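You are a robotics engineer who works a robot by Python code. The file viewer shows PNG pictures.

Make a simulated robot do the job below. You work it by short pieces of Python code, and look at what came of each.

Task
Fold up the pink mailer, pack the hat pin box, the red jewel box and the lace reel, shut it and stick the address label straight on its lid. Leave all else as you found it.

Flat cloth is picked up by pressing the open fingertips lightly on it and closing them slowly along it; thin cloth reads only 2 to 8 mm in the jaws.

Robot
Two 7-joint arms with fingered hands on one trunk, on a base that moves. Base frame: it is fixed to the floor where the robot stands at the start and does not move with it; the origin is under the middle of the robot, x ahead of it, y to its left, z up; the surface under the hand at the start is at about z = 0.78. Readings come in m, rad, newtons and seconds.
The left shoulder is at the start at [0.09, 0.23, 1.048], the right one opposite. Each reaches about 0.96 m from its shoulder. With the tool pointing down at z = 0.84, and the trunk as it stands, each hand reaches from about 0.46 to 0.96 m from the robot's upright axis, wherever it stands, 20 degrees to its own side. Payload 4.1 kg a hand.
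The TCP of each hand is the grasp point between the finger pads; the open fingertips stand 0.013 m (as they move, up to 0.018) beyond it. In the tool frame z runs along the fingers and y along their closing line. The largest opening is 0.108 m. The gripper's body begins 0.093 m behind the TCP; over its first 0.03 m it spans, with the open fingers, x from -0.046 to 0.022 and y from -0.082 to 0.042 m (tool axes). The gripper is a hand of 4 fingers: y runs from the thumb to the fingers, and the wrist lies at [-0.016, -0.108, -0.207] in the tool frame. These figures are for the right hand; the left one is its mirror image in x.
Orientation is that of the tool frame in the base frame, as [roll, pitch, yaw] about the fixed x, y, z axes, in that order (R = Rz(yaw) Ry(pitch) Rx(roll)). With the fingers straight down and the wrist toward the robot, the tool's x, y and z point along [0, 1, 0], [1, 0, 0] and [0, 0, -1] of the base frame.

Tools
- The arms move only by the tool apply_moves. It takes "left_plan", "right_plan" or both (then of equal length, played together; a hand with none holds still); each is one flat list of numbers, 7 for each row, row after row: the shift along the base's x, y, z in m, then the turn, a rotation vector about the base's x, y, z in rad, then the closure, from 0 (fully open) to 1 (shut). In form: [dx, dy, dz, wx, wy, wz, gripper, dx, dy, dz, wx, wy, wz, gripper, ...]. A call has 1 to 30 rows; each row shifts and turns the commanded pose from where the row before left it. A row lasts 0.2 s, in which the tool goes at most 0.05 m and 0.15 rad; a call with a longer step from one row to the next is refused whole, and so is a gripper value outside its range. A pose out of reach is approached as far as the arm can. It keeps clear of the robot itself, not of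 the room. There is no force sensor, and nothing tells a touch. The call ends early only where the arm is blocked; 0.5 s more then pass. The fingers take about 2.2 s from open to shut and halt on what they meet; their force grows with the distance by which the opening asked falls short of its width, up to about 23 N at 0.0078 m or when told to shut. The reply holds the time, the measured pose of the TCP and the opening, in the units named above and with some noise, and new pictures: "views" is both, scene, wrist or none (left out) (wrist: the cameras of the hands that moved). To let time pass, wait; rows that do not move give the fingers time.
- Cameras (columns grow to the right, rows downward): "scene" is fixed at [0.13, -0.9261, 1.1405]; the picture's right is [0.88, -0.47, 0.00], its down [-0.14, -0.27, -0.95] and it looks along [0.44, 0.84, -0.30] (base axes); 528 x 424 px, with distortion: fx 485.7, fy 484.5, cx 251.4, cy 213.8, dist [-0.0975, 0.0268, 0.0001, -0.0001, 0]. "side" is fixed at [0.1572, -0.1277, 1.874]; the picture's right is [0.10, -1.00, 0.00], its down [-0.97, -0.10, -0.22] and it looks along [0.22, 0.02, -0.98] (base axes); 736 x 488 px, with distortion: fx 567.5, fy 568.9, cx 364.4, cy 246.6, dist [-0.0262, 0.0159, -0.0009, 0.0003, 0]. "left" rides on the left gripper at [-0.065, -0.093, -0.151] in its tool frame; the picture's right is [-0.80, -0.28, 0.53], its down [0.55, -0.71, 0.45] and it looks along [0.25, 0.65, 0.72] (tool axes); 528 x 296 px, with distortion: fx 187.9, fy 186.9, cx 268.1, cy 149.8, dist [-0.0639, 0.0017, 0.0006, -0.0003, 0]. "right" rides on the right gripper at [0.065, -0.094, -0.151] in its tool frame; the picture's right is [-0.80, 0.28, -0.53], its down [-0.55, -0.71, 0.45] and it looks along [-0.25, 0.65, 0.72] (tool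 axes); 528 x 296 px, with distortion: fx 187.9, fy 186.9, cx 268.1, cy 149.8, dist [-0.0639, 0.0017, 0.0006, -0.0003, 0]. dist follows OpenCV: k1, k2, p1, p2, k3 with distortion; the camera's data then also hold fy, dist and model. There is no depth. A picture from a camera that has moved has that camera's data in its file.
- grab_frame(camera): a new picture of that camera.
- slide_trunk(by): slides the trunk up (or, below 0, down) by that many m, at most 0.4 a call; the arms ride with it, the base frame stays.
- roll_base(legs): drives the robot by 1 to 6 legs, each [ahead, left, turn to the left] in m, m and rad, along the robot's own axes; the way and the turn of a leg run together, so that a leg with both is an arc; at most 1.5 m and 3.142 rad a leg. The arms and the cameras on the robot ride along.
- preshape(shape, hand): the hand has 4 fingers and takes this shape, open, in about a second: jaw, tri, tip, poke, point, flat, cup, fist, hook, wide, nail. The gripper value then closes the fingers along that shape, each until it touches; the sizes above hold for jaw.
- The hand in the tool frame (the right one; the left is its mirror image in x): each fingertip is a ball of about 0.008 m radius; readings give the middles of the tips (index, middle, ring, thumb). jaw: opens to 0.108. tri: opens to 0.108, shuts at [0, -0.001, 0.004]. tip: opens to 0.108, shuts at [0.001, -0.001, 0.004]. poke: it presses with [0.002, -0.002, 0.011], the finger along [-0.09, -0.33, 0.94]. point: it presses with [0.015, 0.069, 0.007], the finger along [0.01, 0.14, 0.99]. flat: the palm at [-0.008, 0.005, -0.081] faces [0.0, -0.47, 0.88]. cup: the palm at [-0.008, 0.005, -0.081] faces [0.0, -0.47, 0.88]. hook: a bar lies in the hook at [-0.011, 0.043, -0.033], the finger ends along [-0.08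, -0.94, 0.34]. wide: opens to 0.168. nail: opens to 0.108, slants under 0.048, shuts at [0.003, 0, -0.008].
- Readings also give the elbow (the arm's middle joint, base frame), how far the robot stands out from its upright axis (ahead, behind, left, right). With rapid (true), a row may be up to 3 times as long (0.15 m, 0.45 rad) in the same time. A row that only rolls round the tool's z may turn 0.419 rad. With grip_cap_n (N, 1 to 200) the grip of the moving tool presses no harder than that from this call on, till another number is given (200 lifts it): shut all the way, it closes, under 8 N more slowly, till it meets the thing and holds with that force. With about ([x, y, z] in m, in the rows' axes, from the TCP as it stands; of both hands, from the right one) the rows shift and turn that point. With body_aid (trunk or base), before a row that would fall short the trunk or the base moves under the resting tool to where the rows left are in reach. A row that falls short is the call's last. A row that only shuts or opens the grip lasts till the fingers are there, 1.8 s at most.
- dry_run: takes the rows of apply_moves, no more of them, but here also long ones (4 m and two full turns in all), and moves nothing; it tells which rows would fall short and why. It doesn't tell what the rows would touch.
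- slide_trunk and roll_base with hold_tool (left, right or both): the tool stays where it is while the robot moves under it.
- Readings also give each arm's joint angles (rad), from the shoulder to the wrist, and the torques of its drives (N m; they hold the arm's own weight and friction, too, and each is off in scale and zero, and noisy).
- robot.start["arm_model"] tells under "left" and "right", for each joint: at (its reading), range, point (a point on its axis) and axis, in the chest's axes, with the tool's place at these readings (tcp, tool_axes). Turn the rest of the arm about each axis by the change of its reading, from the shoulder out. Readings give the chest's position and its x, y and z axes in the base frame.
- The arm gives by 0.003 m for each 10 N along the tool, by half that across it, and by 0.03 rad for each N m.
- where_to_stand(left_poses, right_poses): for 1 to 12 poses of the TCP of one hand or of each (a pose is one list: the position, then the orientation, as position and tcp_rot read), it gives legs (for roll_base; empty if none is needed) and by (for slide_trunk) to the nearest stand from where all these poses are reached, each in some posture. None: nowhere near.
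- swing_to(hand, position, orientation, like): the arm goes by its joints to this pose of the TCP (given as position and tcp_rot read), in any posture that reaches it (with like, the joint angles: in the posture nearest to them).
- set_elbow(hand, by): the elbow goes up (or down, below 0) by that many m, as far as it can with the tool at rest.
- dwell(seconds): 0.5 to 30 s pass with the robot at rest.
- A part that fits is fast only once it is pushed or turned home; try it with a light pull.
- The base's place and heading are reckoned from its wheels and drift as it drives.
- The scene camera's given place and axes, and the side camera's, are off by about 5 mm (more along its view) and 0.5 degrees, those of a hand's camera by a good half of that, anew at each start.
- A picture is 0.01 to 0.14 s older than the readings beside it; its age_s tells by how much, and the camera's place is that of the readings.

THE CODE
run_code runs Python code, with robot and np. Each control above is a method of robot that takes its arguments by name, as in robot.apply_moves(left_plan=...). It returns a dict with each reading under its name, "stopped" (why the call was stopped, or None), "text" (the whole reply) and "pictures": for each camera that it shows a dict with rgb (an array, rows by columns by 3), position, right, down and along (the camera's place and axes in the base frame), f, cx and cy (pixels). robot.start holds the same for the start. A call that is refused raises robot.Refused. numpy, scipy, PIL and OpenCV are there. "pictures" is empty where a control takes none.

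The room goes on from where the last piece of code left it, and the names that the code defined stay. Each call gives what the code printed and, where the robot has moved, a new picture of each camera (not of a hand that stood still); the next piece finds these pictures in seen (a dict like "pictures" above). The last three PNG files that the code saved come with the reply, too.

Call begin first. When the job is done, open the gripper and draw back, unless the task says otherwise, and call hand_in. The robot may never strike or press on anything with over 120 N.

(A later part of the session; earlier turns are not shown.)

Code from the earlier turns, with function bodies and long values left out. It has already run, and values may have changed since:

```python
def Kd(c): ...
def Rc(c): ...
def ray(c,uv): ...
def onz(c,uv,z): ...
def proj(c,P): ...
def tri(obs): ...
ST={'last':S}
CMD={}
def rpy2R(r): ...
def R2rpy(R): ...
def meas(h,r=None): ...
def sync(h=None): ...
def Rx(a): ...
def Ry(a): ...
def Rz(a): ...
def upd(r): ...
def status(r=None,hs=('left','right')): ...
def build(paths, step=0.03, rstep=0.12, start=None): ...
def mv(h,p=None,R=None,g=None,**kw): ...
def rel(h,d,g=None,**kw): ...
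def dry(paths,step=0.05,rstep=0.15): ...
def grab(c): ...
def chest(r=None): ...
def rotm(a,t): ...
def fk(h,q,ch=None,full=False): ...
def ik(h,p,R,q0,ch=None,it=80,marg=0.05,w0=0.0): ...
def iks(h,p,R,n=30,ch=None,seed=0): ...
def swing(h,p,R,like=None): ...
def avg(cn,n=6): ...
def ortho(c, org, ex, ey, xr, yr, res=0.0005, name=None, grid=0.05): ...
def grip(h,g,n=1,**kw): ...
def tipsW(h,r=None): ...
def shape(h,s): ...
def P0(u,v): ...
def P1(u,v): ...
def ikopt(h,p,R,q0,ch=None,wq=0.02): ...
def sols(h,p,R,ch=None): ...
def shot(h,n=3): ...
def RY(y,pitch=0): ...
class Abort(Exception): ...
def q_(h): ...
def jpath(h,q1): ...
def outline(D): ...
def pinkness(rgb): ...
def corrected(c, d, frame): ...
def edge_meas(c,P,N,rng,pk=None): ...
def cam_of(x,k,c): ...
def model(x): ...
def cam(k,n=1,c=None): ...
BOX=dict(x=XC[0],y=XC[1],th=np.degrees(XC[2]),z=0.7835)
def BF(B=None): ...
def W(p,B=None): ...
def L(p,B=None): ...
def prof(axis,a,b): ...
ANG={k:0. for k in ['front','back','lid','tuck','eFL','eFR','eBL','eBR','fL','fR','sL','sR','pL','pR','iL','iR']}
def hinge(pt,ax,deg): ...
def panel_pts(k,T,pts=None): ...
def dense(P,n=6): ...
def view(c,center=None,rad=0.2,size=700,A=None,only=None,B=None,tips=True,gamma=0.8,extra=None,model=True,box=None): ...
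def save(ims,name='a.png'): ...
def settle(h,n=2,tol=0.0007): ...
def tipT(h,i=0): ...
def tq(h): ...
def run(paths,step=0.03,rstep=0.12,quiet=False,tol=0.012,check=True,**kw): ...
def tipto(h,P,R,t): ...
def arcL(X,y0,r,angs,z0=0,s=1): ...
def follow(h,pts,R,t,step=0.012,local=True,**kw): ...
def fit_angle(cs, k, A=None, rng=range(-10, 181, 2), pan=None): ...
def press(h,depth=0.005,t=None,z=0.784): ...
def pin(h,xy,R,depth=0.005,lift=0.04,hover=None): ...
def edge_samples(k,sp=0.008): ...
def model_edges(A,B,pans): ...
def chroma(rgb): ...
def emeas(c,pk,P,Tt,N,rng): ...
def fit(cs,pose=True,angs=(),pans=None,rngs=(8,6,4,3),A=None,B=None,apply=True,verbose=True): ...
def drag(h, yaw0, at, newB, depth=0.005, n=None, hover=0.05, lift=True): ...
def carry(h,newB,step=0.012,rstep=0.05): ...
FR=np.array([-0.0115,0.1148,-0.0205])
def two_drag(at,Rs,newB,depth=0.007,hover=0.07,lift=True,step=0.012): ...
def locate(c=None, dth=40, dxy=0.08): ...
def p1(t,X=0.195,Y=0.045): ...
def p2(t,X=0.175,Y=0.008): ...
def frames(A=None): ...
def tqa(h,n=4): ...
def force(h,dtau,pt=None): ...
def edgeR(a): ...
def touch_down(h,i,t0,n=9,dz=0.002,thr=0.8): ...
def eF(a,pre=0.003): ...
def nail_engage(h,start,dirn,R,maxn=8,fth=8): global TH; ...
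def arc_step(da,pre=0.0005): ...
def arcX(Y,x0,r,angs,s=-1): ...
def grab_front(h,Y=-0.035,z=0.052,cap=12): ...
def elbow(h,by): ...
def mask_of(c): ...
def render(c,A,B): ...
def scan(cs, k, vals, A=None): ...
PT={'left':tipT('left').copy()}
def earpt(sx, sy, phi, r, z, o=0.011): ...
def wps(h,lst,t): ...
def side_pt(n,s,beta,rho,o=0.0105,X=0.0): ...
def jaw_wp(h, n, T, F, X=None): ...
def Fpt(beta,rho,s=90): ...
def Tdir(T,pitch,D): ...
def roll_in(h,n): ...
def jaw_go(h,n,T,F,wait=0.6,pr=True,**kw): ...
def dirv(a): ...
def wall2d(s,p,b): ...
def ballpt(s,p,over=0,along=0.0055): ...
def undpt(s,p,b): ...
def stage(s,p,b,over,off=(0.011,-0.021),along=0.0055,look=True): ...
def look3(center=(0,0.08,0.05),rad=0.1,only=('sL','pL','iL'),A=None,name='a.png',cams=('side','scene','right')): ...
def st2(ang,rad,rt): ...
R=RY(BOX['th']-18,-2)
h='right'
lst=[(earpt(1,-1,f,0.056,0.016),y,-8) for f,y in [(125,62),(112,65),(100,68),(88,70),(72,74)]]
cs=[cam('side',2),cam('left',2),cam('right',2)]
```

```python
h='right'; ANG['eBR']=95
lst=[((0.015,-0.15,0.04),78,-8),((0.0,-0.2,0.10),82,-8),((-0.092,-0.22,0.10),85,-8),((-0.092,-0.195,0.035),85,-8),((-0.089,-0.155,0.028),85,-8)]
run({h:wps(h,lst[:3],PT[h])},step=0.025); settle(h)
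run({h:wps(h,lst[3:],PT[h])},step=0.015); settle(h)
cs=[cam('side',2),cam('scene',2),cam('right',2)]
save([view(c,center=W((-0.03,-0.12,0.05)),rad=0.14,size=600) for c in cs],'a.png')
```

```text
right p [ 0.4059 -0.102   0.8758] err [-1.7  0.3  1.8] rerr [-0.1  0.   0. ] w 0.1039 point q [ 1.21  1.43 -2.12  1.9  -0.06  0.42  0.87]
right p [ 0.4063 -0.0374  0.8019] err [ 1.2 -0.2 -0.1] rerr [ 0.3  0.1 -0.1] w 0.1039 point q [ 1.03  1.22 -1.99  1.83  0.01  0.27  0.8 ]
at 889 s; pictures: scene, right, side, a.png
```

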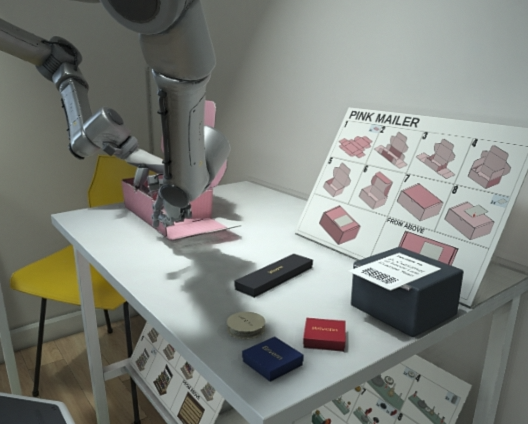

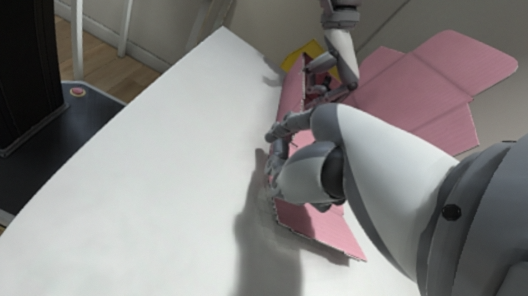

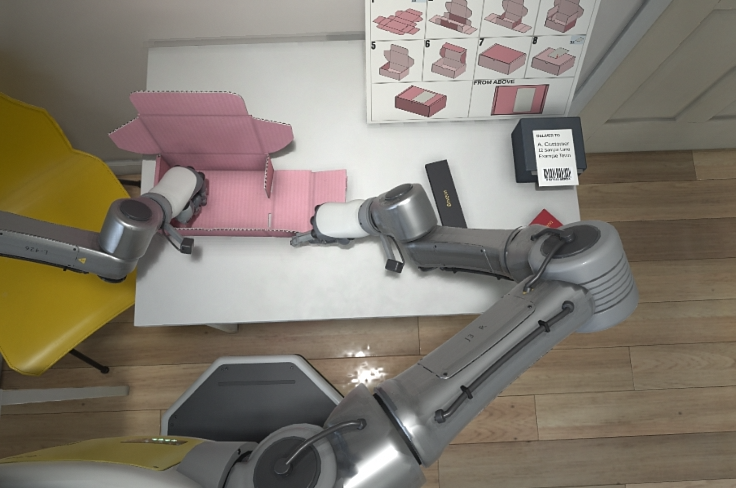

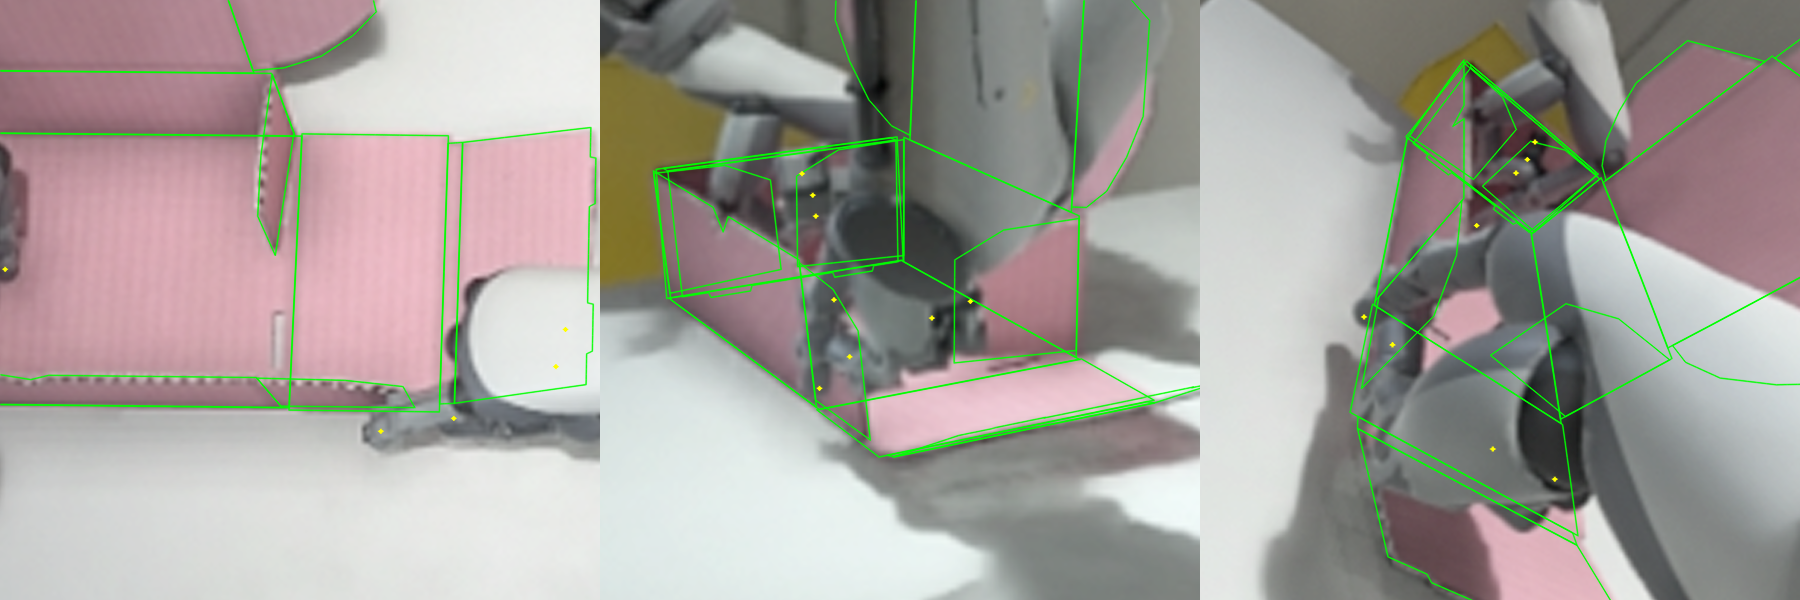

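```python
h='right'
lst=[(earpt(-1,-1,f,0.046,z),85,-8) for f,z in [(5,.028),(20,.028),(35,.027),(50,.025),(65,.022),(80,.018),(90,.016)]]
run({h:wps(h,lst,PT[h])},step=0.008)
lst=[((-0.026,-0.110,0.015),85,-8),((-0.026,-0.098,0.014),85,-8),((-0.025,-0.086,0.014),85,-8),((-0.024,-0.074,0.014),85,-8)]
run({h:wps(h,lst,PT[h])},step=0.006); settle(h)
cs=[cam('side',2),cam('left',2),cam('right',2)]
ANG['eFR']=132
save([view(c,center=W((-0.02,-0.1,0.05)),rad=0.12,size=600) for c in cs],'a.png')
lst=[(earpt(-1,-1,f,0.056,0.016),85,-8) for f in (125,112,100,88,72)]
run({h:wps(h,lst,PT[h])},step=0.008)
cs=[cam('side',2),cam('left',2),cam('right',2)]
ANG['eFR']=90
save([view(c,center=W((-0.02,-0.1,0.05)),rad=0.12,size=600) for c in cs],'b.png')
```

```text
right p [0.4675 0.0068 0.7916] err [ 0.2 -0.   1.6] rerr [-0.1  0.2  0. ] w 0.1039 point q [ 1.13  1.05 -2.03  1.65  0.1   0.32  0.85]
right p [0.4633 0.049  0.7907] err [0.2 0.1 2.7] rerr [-0.1  0.1 -0.1] w 0.0002 point q [ 1.14  0.98 -2.02  1.67  0.11  0.24  0.89]
right p [ 0.4735 -0.0094  0.791 ] err [0.9 0.1 1. ] rerr [ 0.1  0.1 -0.2] w 0.1037 point q [ 1.12  1.07 -2.04  1.62  0.1   0.36  0.85]
at 899 s; pictures: scene, right, side, a.png, b.png
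```

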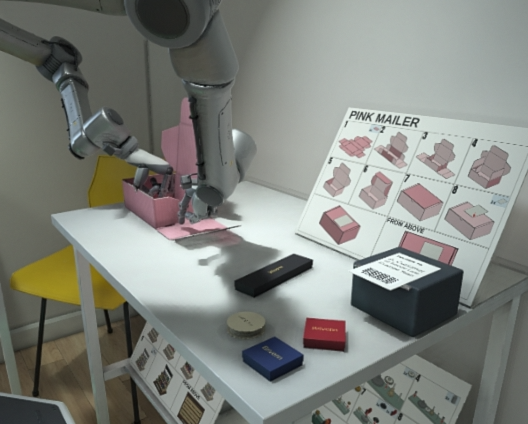

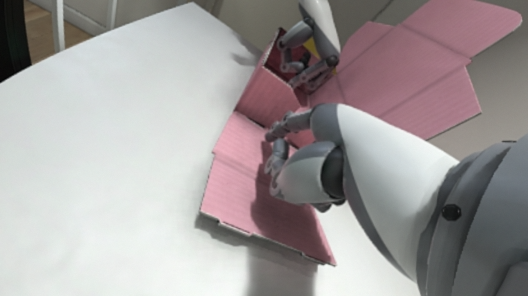

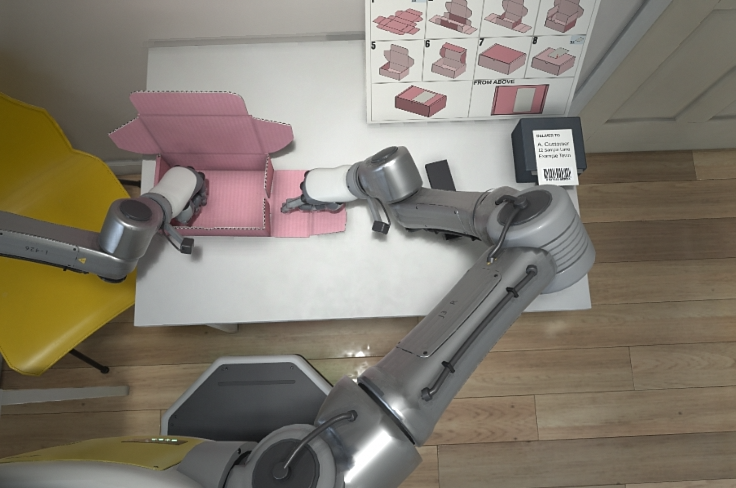

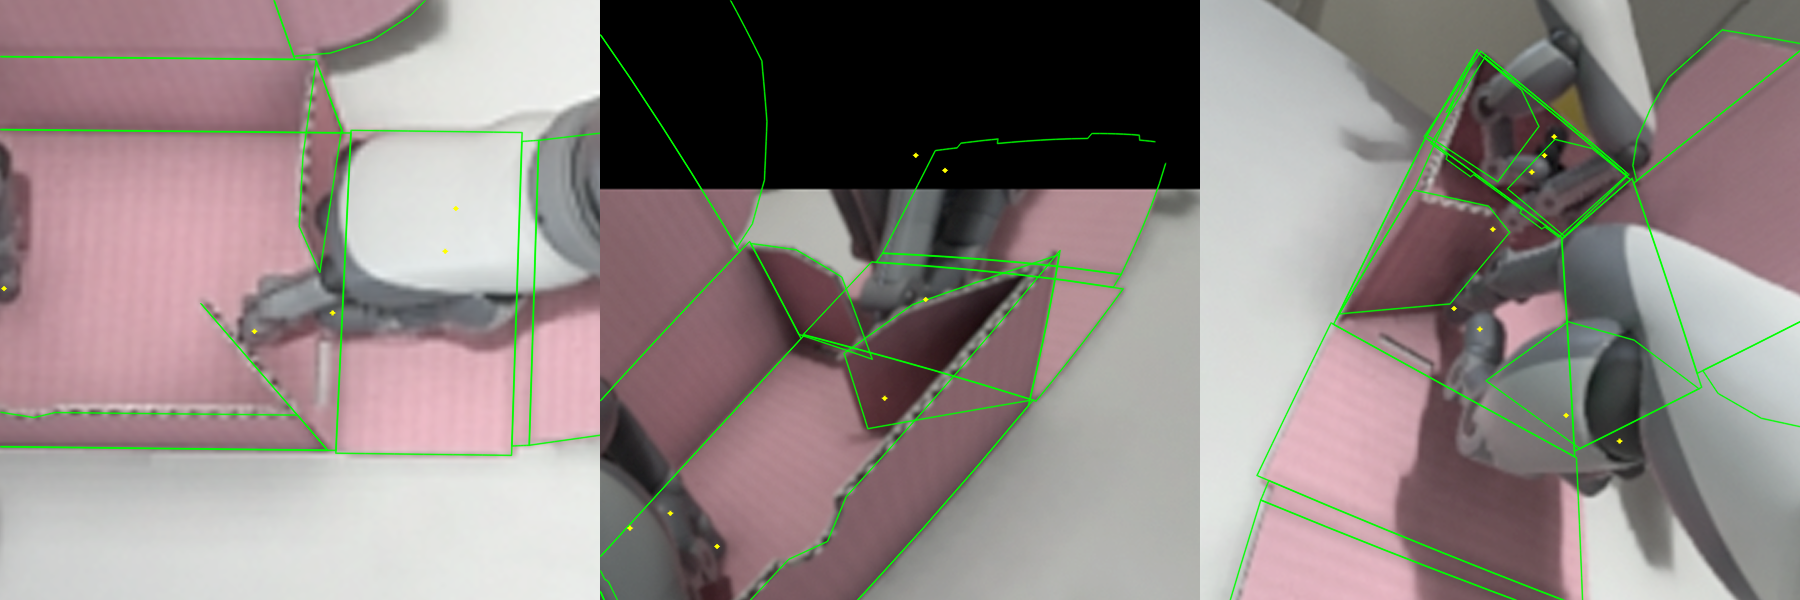

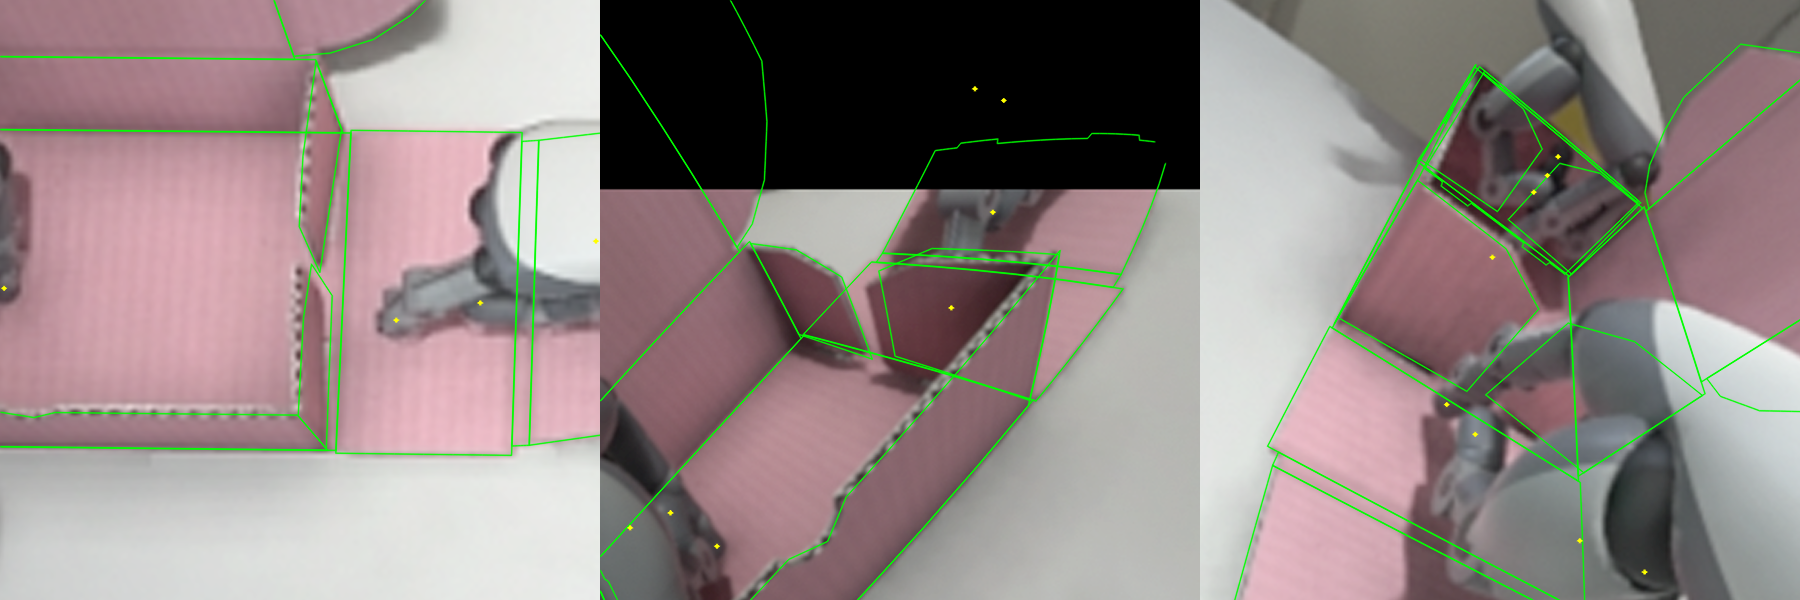

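```python
h='right'; ANG.update(eFR=95,eBR=95,front=88.5,back=85)
lst=[((-0.012,-0.15,0.06),85,-8),((0.0,-0.22,0.12),88,-4)]
run({h:wps(h,lst,PT[h])},step=0.025,quiet=True)
mv(h,W((-0.01,-0.39,0.09)),RY(BOX['th']+90,0))
shape(h,'flat')
cs=[cam('side',2),cam('scene',2)]
fit(cs,pans=['base','back','lid','tuck','sR','iR','fR'],angs=['back','lid',('pR','iR')],rngs=(5,4,3))
RR=RY(BOX['th']+90,0)
follow(h,[(0,-0.285,0.06),(0,-0.28,0.014)],RR,FR,step=0.02); settle(h)
print(ST['last']['right_elbow'])
follow(h,[(0,-0.245,0.013)],RR,FR,step=0.006)
cs=[cam('side',2),cam('scene',2),cam('right',2)]
save([view(c,center=W((0,-0.2,0.05)),rad=0.16,size=600) for c in cs],'a.png')
```

```text
right p [ 0.4908 -0.199   0.8736] err [ 2.5 -1.9  0.1] rerr [-0.1 -0.   0.4] w 0.1037 point q [ 1.31  1.35 -2.19  1.49 -0.2   0.77  0.96]
fit n [118, 120] med 0.16 {'x': 0.4661, 'y': 0.1924, 'th': 4.7931, 'z': 0.7835} {'back': 85.8, 'lid': -2.4, 'pR': 11.7, 'iR': 11.7}
right p [ 0.4912 -0.2013  0.7787] err [3.6 0.7 1.7] rerr [-0.1 -0.   0.4] w 0.0003 flat q [ 1.09  1.21 -2.1   1.31 -0.1   0.74  0.82]
[0.2921, -0.3641, 1.2391]
right p [ 0.4854 -0.1676  0.7765] err [ 0.7 -0.5  0.5] rerr [-0.2  0.  -0.1] w 0.0003 flat q [ 1.1   1.19 -2.1   1.38 -0.12  0.65  0.87]
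at 909 s; pictures: scene, right, side, a.png
```

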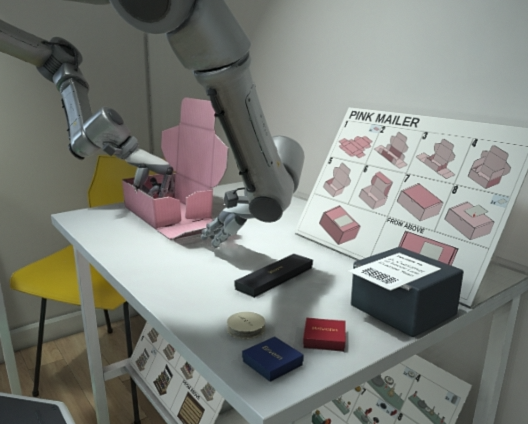

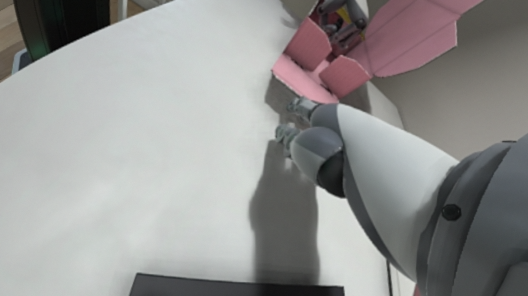

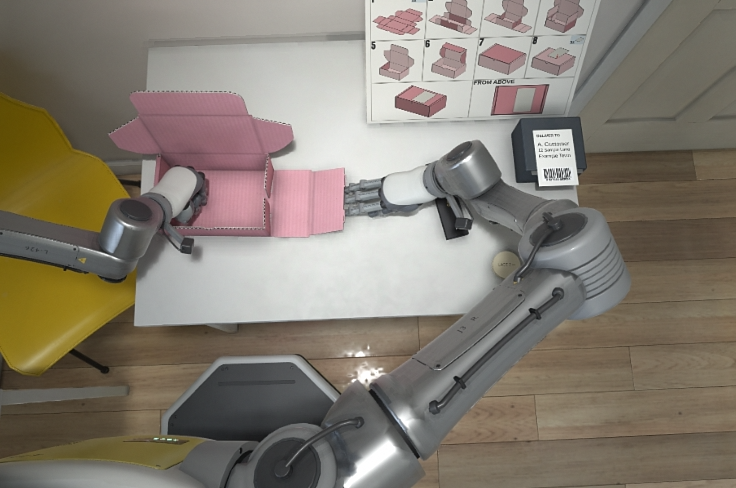

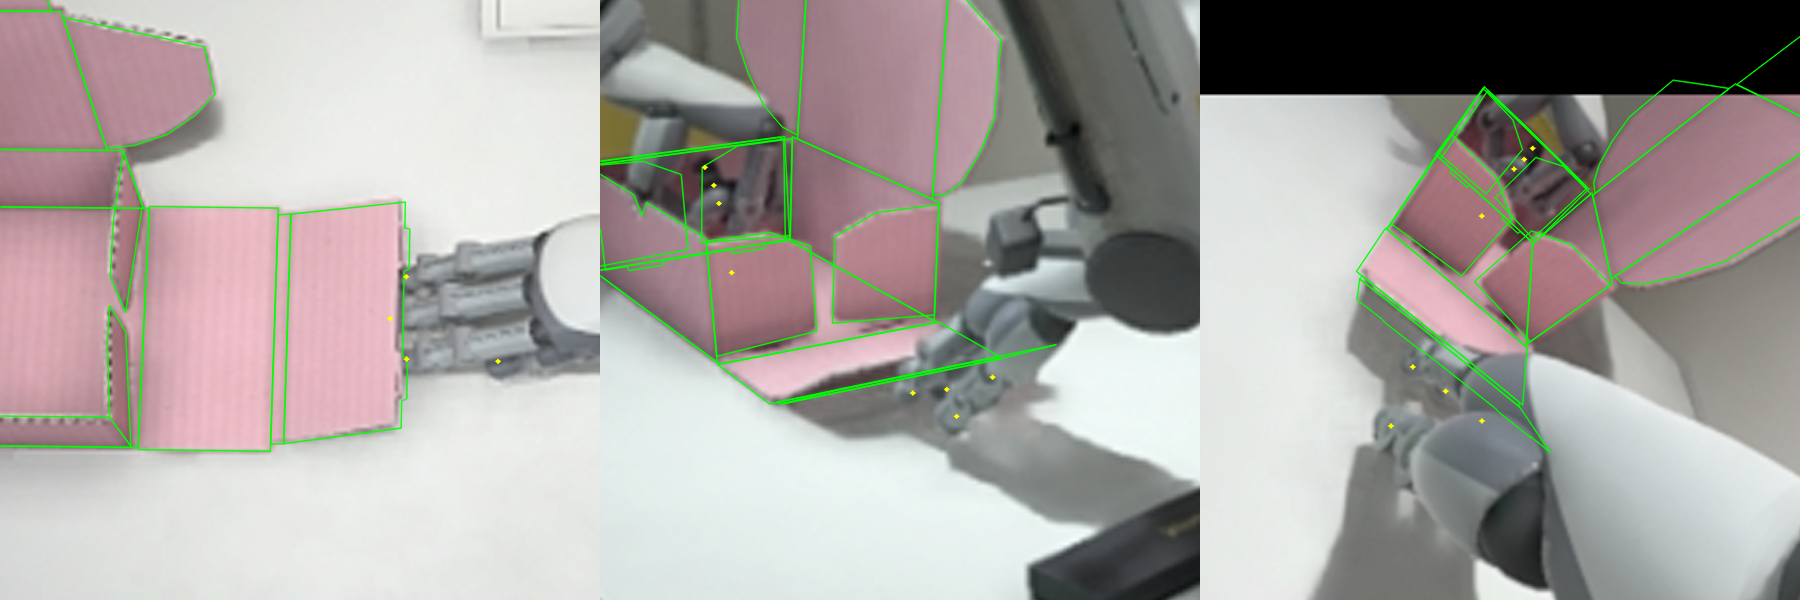

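```python
h='right'; n='R'
follow(h,[side_pt(n,s,b,0.04) for s,b in [(0,33),(12,40),(25,44),(40,46),(55,48),(65,50)]],RR,FR,step=0.009)
cs=[cam('side',2),cam('scene',2),cam('right',2),cam('left',2)]
ANG.update(sR=62,pR=25,iR=25)
fit(cs[:2],pans=['base','back','lid','tuck','fR'],angs=['back','lid'],rngs=(5,4,3))
fit(cs,pose=False,angs=['sR',('pR','iR')],pans=['sR','iR'])
save([view(c,center=W((0,-0.12,0.06)),rad=0.16,size=600) for c in cs[:3]],'a.png')
```

```text
right p [ 0.4761 -0.0561  0.8796] err [ 0.9 -1.5  2.4] rerr [ 0.2 -0.  -0.1] w 0.0003 flat q [ 1.41  1.21 -2.2   1.71 -0.24  0.48  1.19]
fit n [71, 79] med 0.10 {'x': 0.4659, 'y': 0.192, 'th': 4.8895, 'z': 0.7835} {'back': 86.1, 'lid': -3.0}
fit n [32, 23, 24, 11] med 0.32 {'x': 0.4659, 'y': 0.192, 'th': 4.8895, 'z': 0.7835} {'sR': 63.0, 'pR': 23.8, 'iR': 23.8}
at 914 s; pictures: scene, right, side, a.png
```

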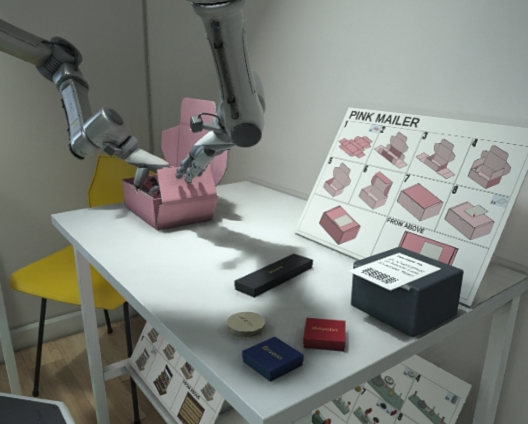

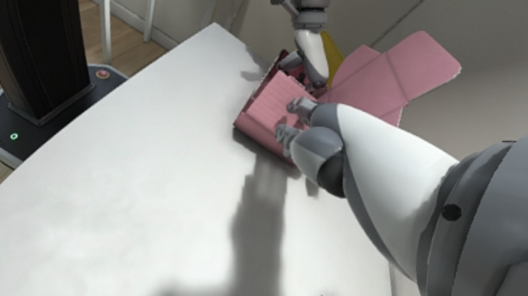

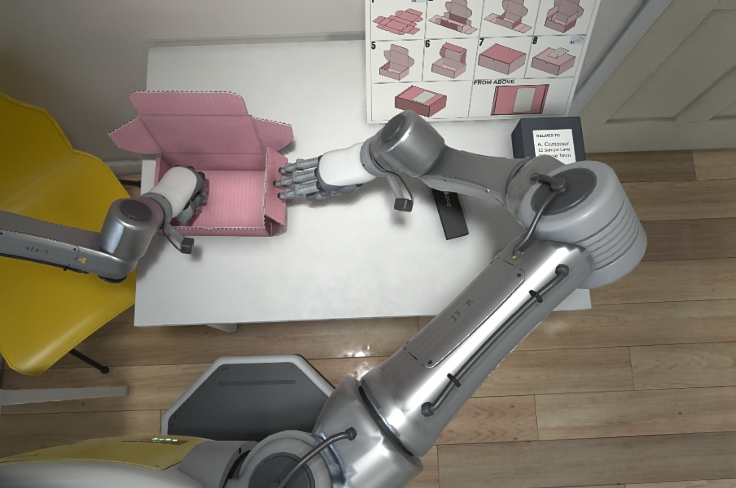

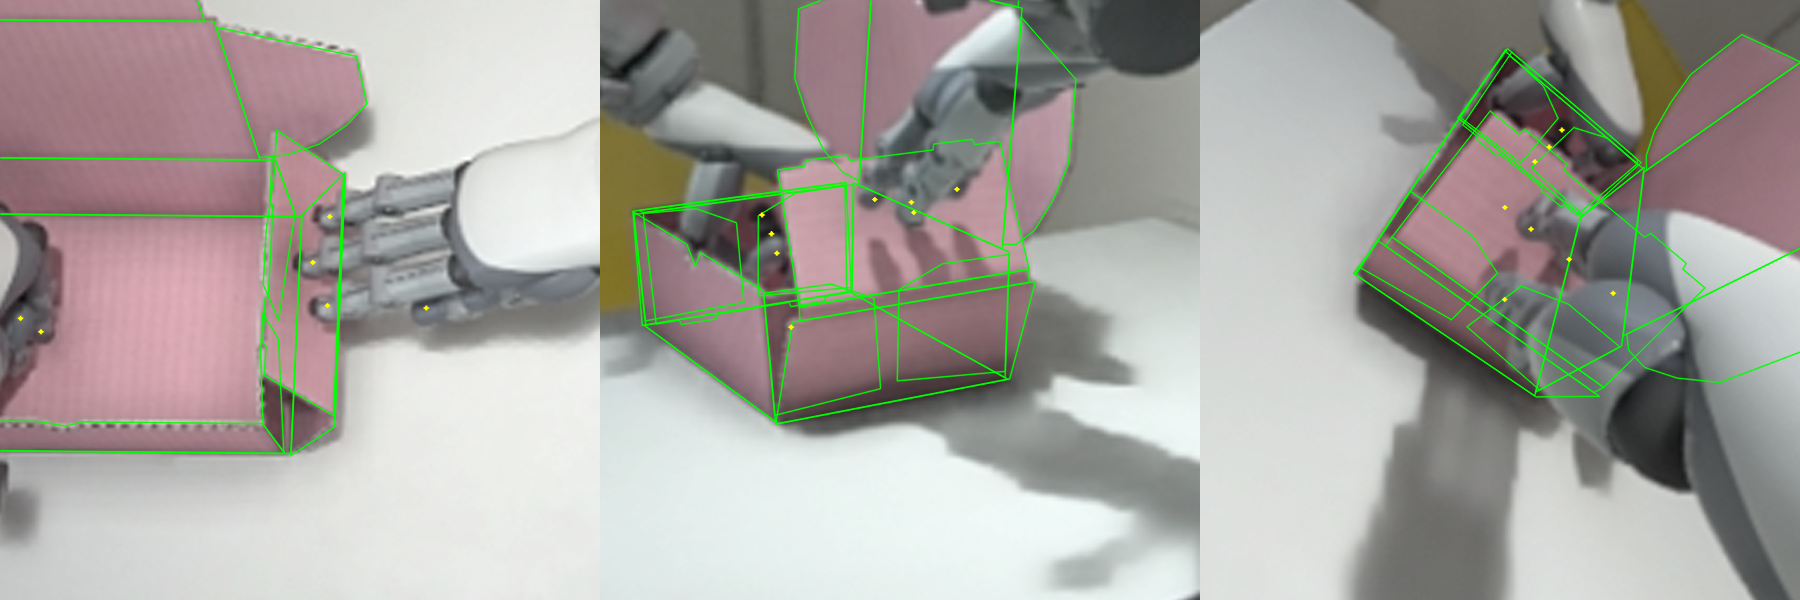

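```python
h='right'; n='R'
follow(h,[side_pt(n,s,b,0.04) for s,b in [(75,50),(84,52),(91,56)]],RR,FR,step=0.008,quiet=True)
lst=[(side_pt(n,90,b,r),90,pt) for b,r,pt in [(66,.043,3),(78,.047,8),(90,.05,14)]]
run({h:wps(h,lst,FR)},step=0.008,rstep=0.05)
cs=[cam('side',2),cam('scene',2),cam('right',2),cam('left',2)]
ANG.update(sR=90,pR=43,iR=43)
fit(cs[:2],pans=['base','back','lid','tuck','fR'],angs=['back','lid'],rngs=(5,4,3))
fit(cs,pose=False,angs=['sR',('pR','iR')],pans=['sR','iR'])
save([view(c,center=W((0,-0.08,0.06)),rad=0.13,size=600) for c in (cs[0],cs[1],cs[3])],'a.png')
```

```text
right p [0.4672 0.0228 0.8834] err [-1.7  0.9  3.4] rerr [ 0.7 -0.1 -0.6] w 0.0003 flat q [ 1.71  0.89 -2.48  1.79 -0.28  0.24  1.53]
fit n [81, 82] med 0.12 {'x': 0.4661, 'y': 0.1923, 'th': 4.723, 'z': 0.7835} {'back': 85.2, 'lid': -1.5}
fit n [9, 36, 38, 26] med 0.22 {'x': 0.4661, 'y': 0.1923, 'th': 4.723, 'z': 0.7835} {'sR': 88.5, 'pR': 40.2, 'iR': 40.2}
at 918 s; pictures: scene, right, side, a.png
```

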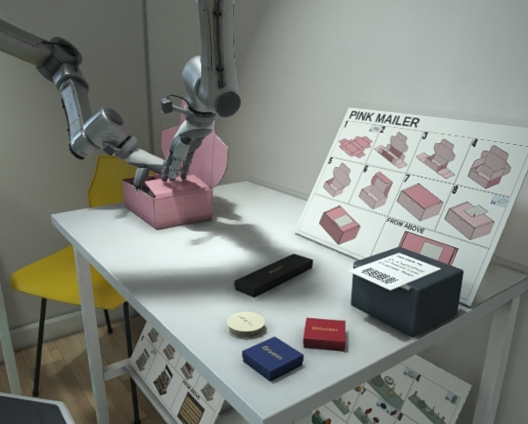

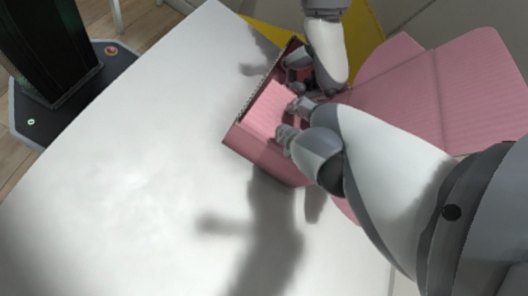

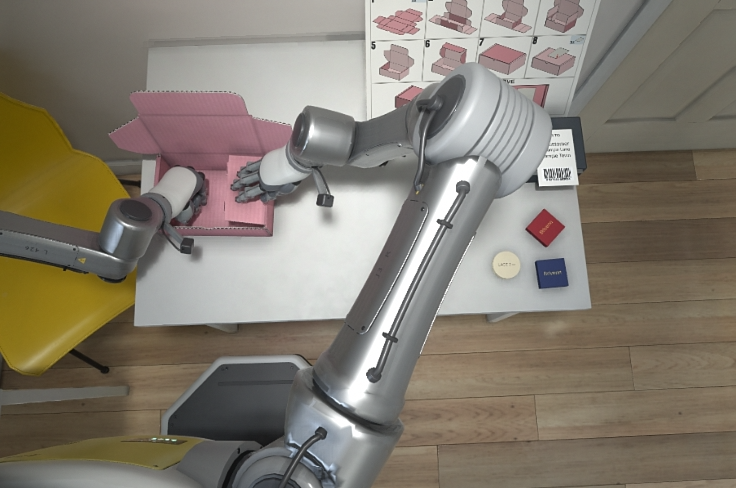

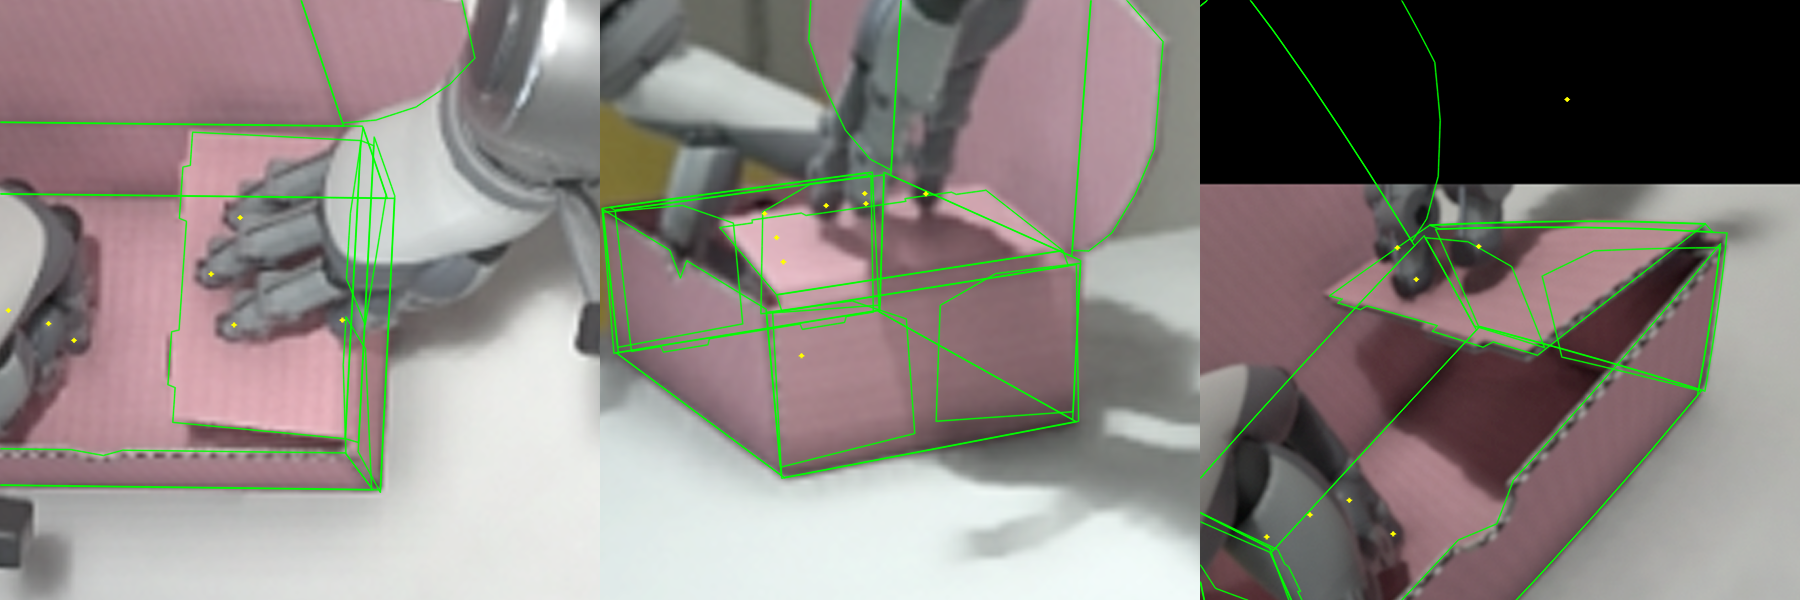

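```python
h='right'; n='R'
elbow(h,-0.08)
lst=[(side_pt(n,90,b,r),90,pt) for b,r,pt in [(100,.053,18),(110,.055,23),(120,.057,28),(130,.058,32)]]
run({h:wps(h,lst,FR)},step=0.008,rstep=0.05)
cs=[cam('side',2),cam('scene',2),cam('right',2),cam('left',2)]
ANG.update(sR=90,pR=60,iR=60)
fit(cs,pose=False,angs=['sR',('pR','iR')],pans=['sR','iR'])
save([view(c,center=W((0,-0.08,0.06)),rad=0.13,size=600) for c in (cs[0],cs[1],cs[3])],'a.png')
lst=[(side_pt(n,s,b,r),90,pt) for s,b,r,pt in [(90,115,.056,26),(88,100,.055,18),(80,85,.055,10),(65,75,.055,0),(50,65,.05,0)]]
run({h:wps(h,lst,FR)},step=0.012,rstep=0.07)
cs=[cam('side',2),cam('scene',2),cam('right',2),cam('left',2)]
ANG.update(sR=66,pR=38,iR=38)
fit(cs[:2],pans=['base','back','lid','tuck','fR'],angs=['back','lid'],rngs=(5,4,3))
fit(cs,pose=False,angs=['sR',('pR','iR')],pans=['sR','iR'])
save([view(c,center=W((0,-0.08,0.06)),rad=0.13,size=600) for c in (cs[0],cs[1],cs[3])],'b.png')
```

```text
right elbow [0.3664, -0.2792, 1.3047] [ 1.43  1.03 -1.96  1.68 -1.08  0.56  2.16]
right p [0.4667 0.0334 0.8754] err [-1.1  0.4  1.7] rerr [ 0.6 -0.  -0.2] w 0.0003 flat q [ 1.65  0.78 -2.17  1.62 -1.25  0.66  2.55]
fit n [12, 29, 27, 20] med 0.27 {'x': 0.4661, 'y': 0.1923, 'th': 4.723, 'z': 0.7835} {'sR': 86.1, 'pR': 56.7, 'iR': 56.7}
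right p [ 0.4733 -0.0673  0.8764] err [-2.8  0.1  0.4] rerr [ 0.3  0.1 -0.2] w 0.0003 flat q [ 1.06  1.27 -1.66  1.62 -0.75  0.68  1.57]
fit n [70, 83] med 0.11 {'x': 0.4662, 'y': 0.1921, 'th': 4.8, 'z': 0.7835} {'back': 85.7, 'lid': -2.4}
fit n [42, 30, 29, 5] med 0.40 {'x': 0.4662, 'y': 0.1921, 'th': 4.8, 'z': 0.7835} {'sR': 65.0, 'pR': 35.1, 'iR': 35.1}
at 924 s; pictures: scene, right, side, a.png, b.png
```

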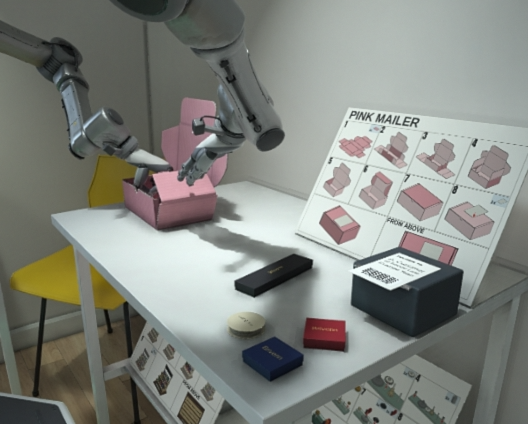

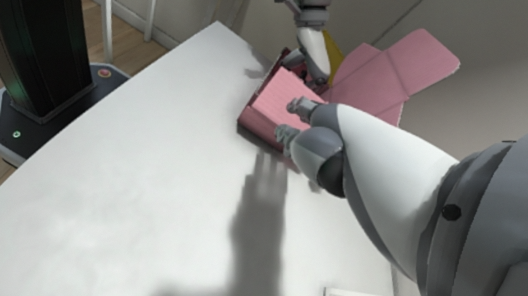

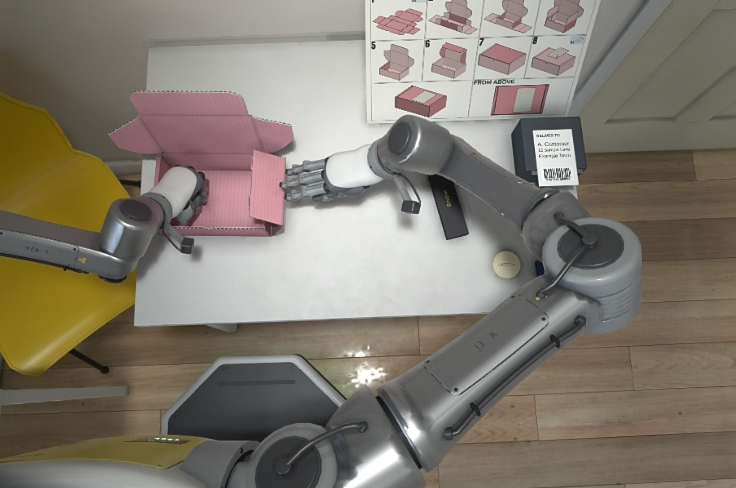

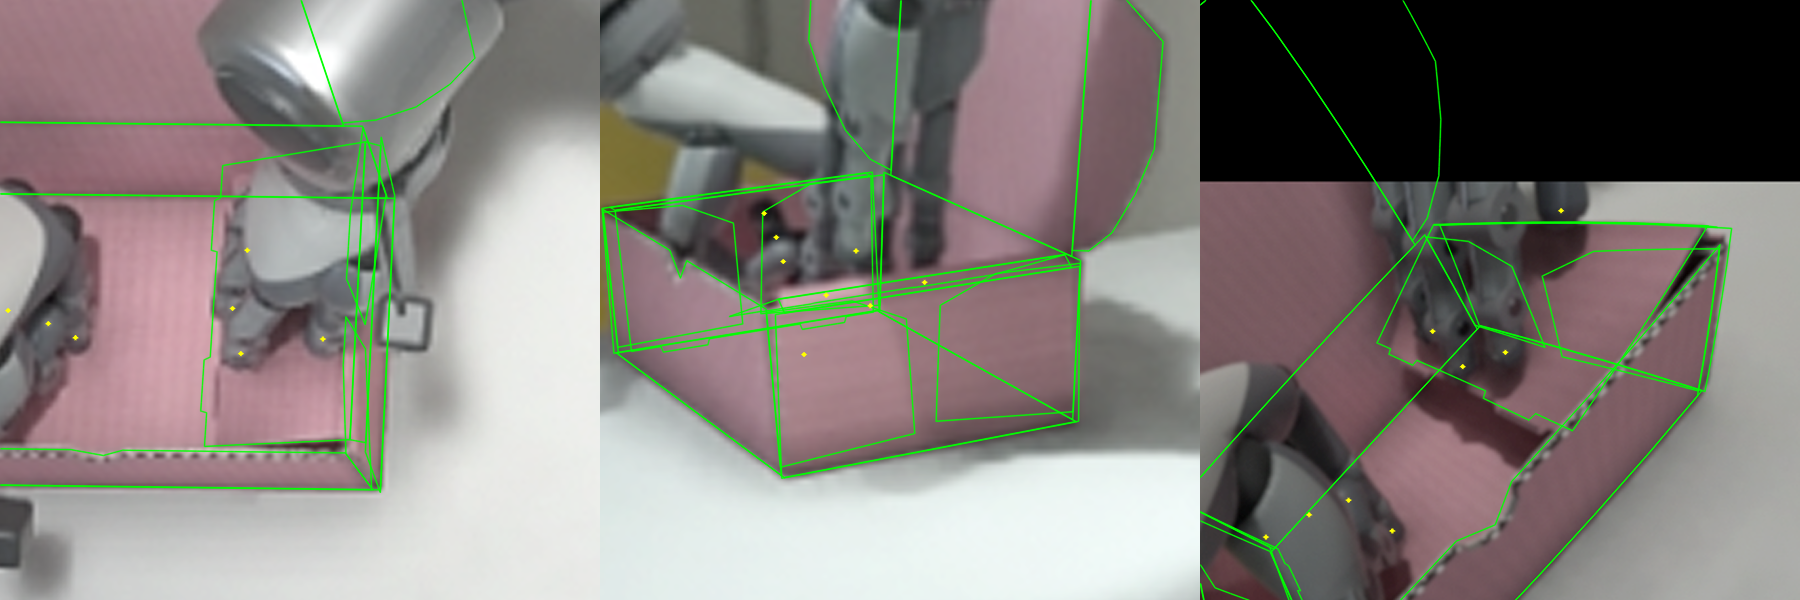

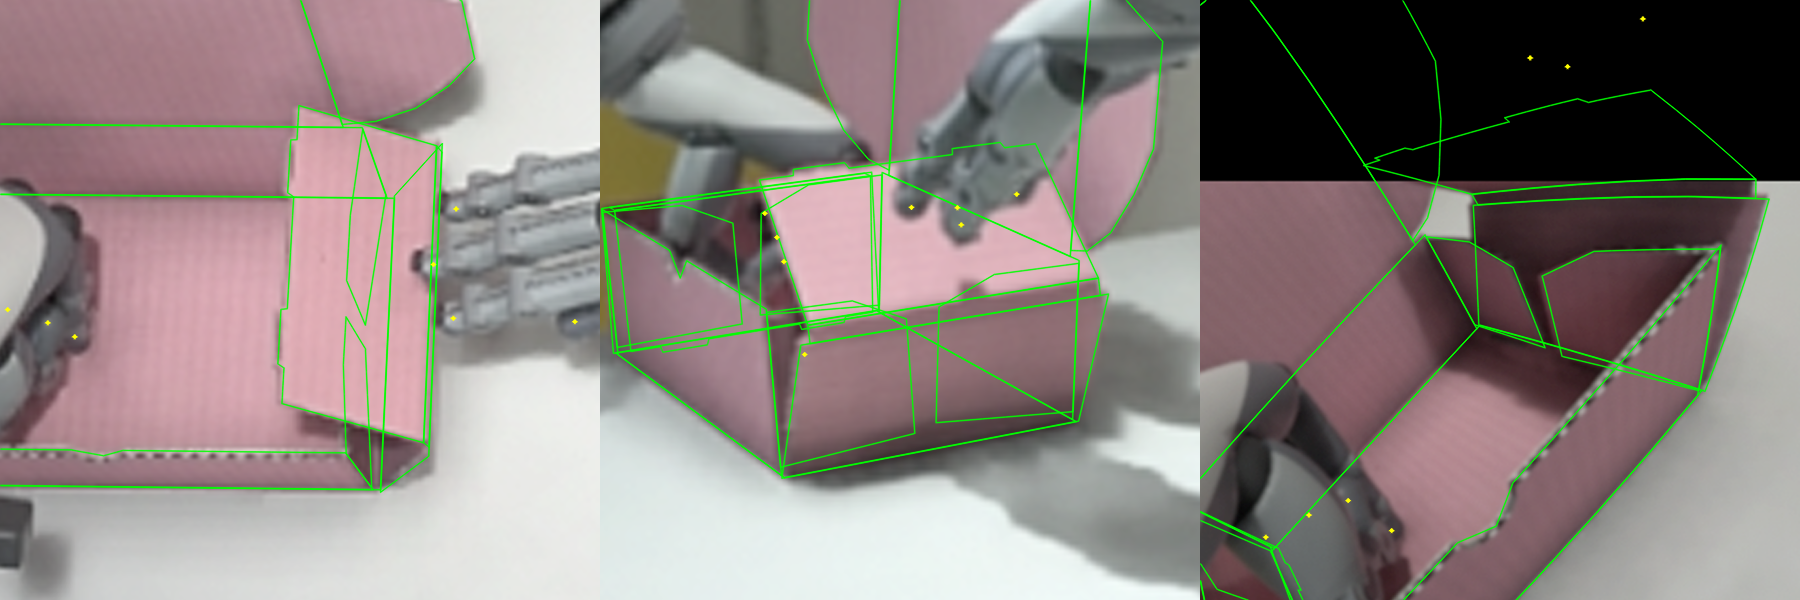

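```python
h='right'; n='R'
zt=np.array([0.643,0.766]); T0=np.array([0.047,0.052])
p,R,g=jaw_wp(h,n,T0+zt*0.08,Tdir(T0+zt*0.08,-40,0.124))
run({h:[(CMD[h][0]+W((0,-0.05,0.04))-W((0,0,0)),None)]},quiet=True)
shape(h,'jaw')
run({h:[(p,R,g)]},step=0.025); settle(h)
print(ST['last']['right_elbow'])
run({h:[jaw_wp(h,n,T0,Tdir(T0,-40,0.124))]},step=0.012,quiet=True); settle(h)
cs=[cam('side',2),cam('scene',2),cam('left',2)]
save([view(c,center=W((0,-0.1,0.08)),rad=0.13,size=600) for c in cs],'a.png')
run({h:[jaw_wp(h,n,(0.025,0.054),Tdir((0.025,0.054),-40,0.12)),jaw_wp(h,n,(0.009,0.055),Tdir((0.009,0.055),-39,0.106))]},step=0.006,quiet=True)
print(L(tipsW(h)))
cs=[cam('side',2),cam('scene',2),cam('left',2)]
ANG.update(sR=88,pR=36,iR=36)
fit(cs,pose=False,angs=['sR',('pR','iR')],pans=['sR','iR'])
save([view(c,center=W((0,-0.1,0.08)),rad=0.13,size=600) for c in cs],'b.png')
```

```text
right p [0.4719 0.0339 0.9403] err [0.2 3.5 1.4] rerr [ 0.2  0.2 -0.1] w 0.1055 jaw q [ 0.69  1.14 -1.25  1.6  -0.16  0.85  1.05]
[0.2531, -0.3749, 1.1514]
[[-0.0184 -0.0348  0.1185]
 [-0.0003 -0.0336  0.1212]
 [ 0.0167 -0.0373  0.1227]
 [-0.0039 -0.1143  0.0547]]
fit n [10, 24, 22] med 0.15 {'x': 0.4662, 'y': 0.1921, 'th': 4.8, 'z': 0.7835} {'sR': 86.2, 'pR': 38.0, 'iR': 38.0}
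at 935 s; pictures: scene, right, side, a.png, b.png
```

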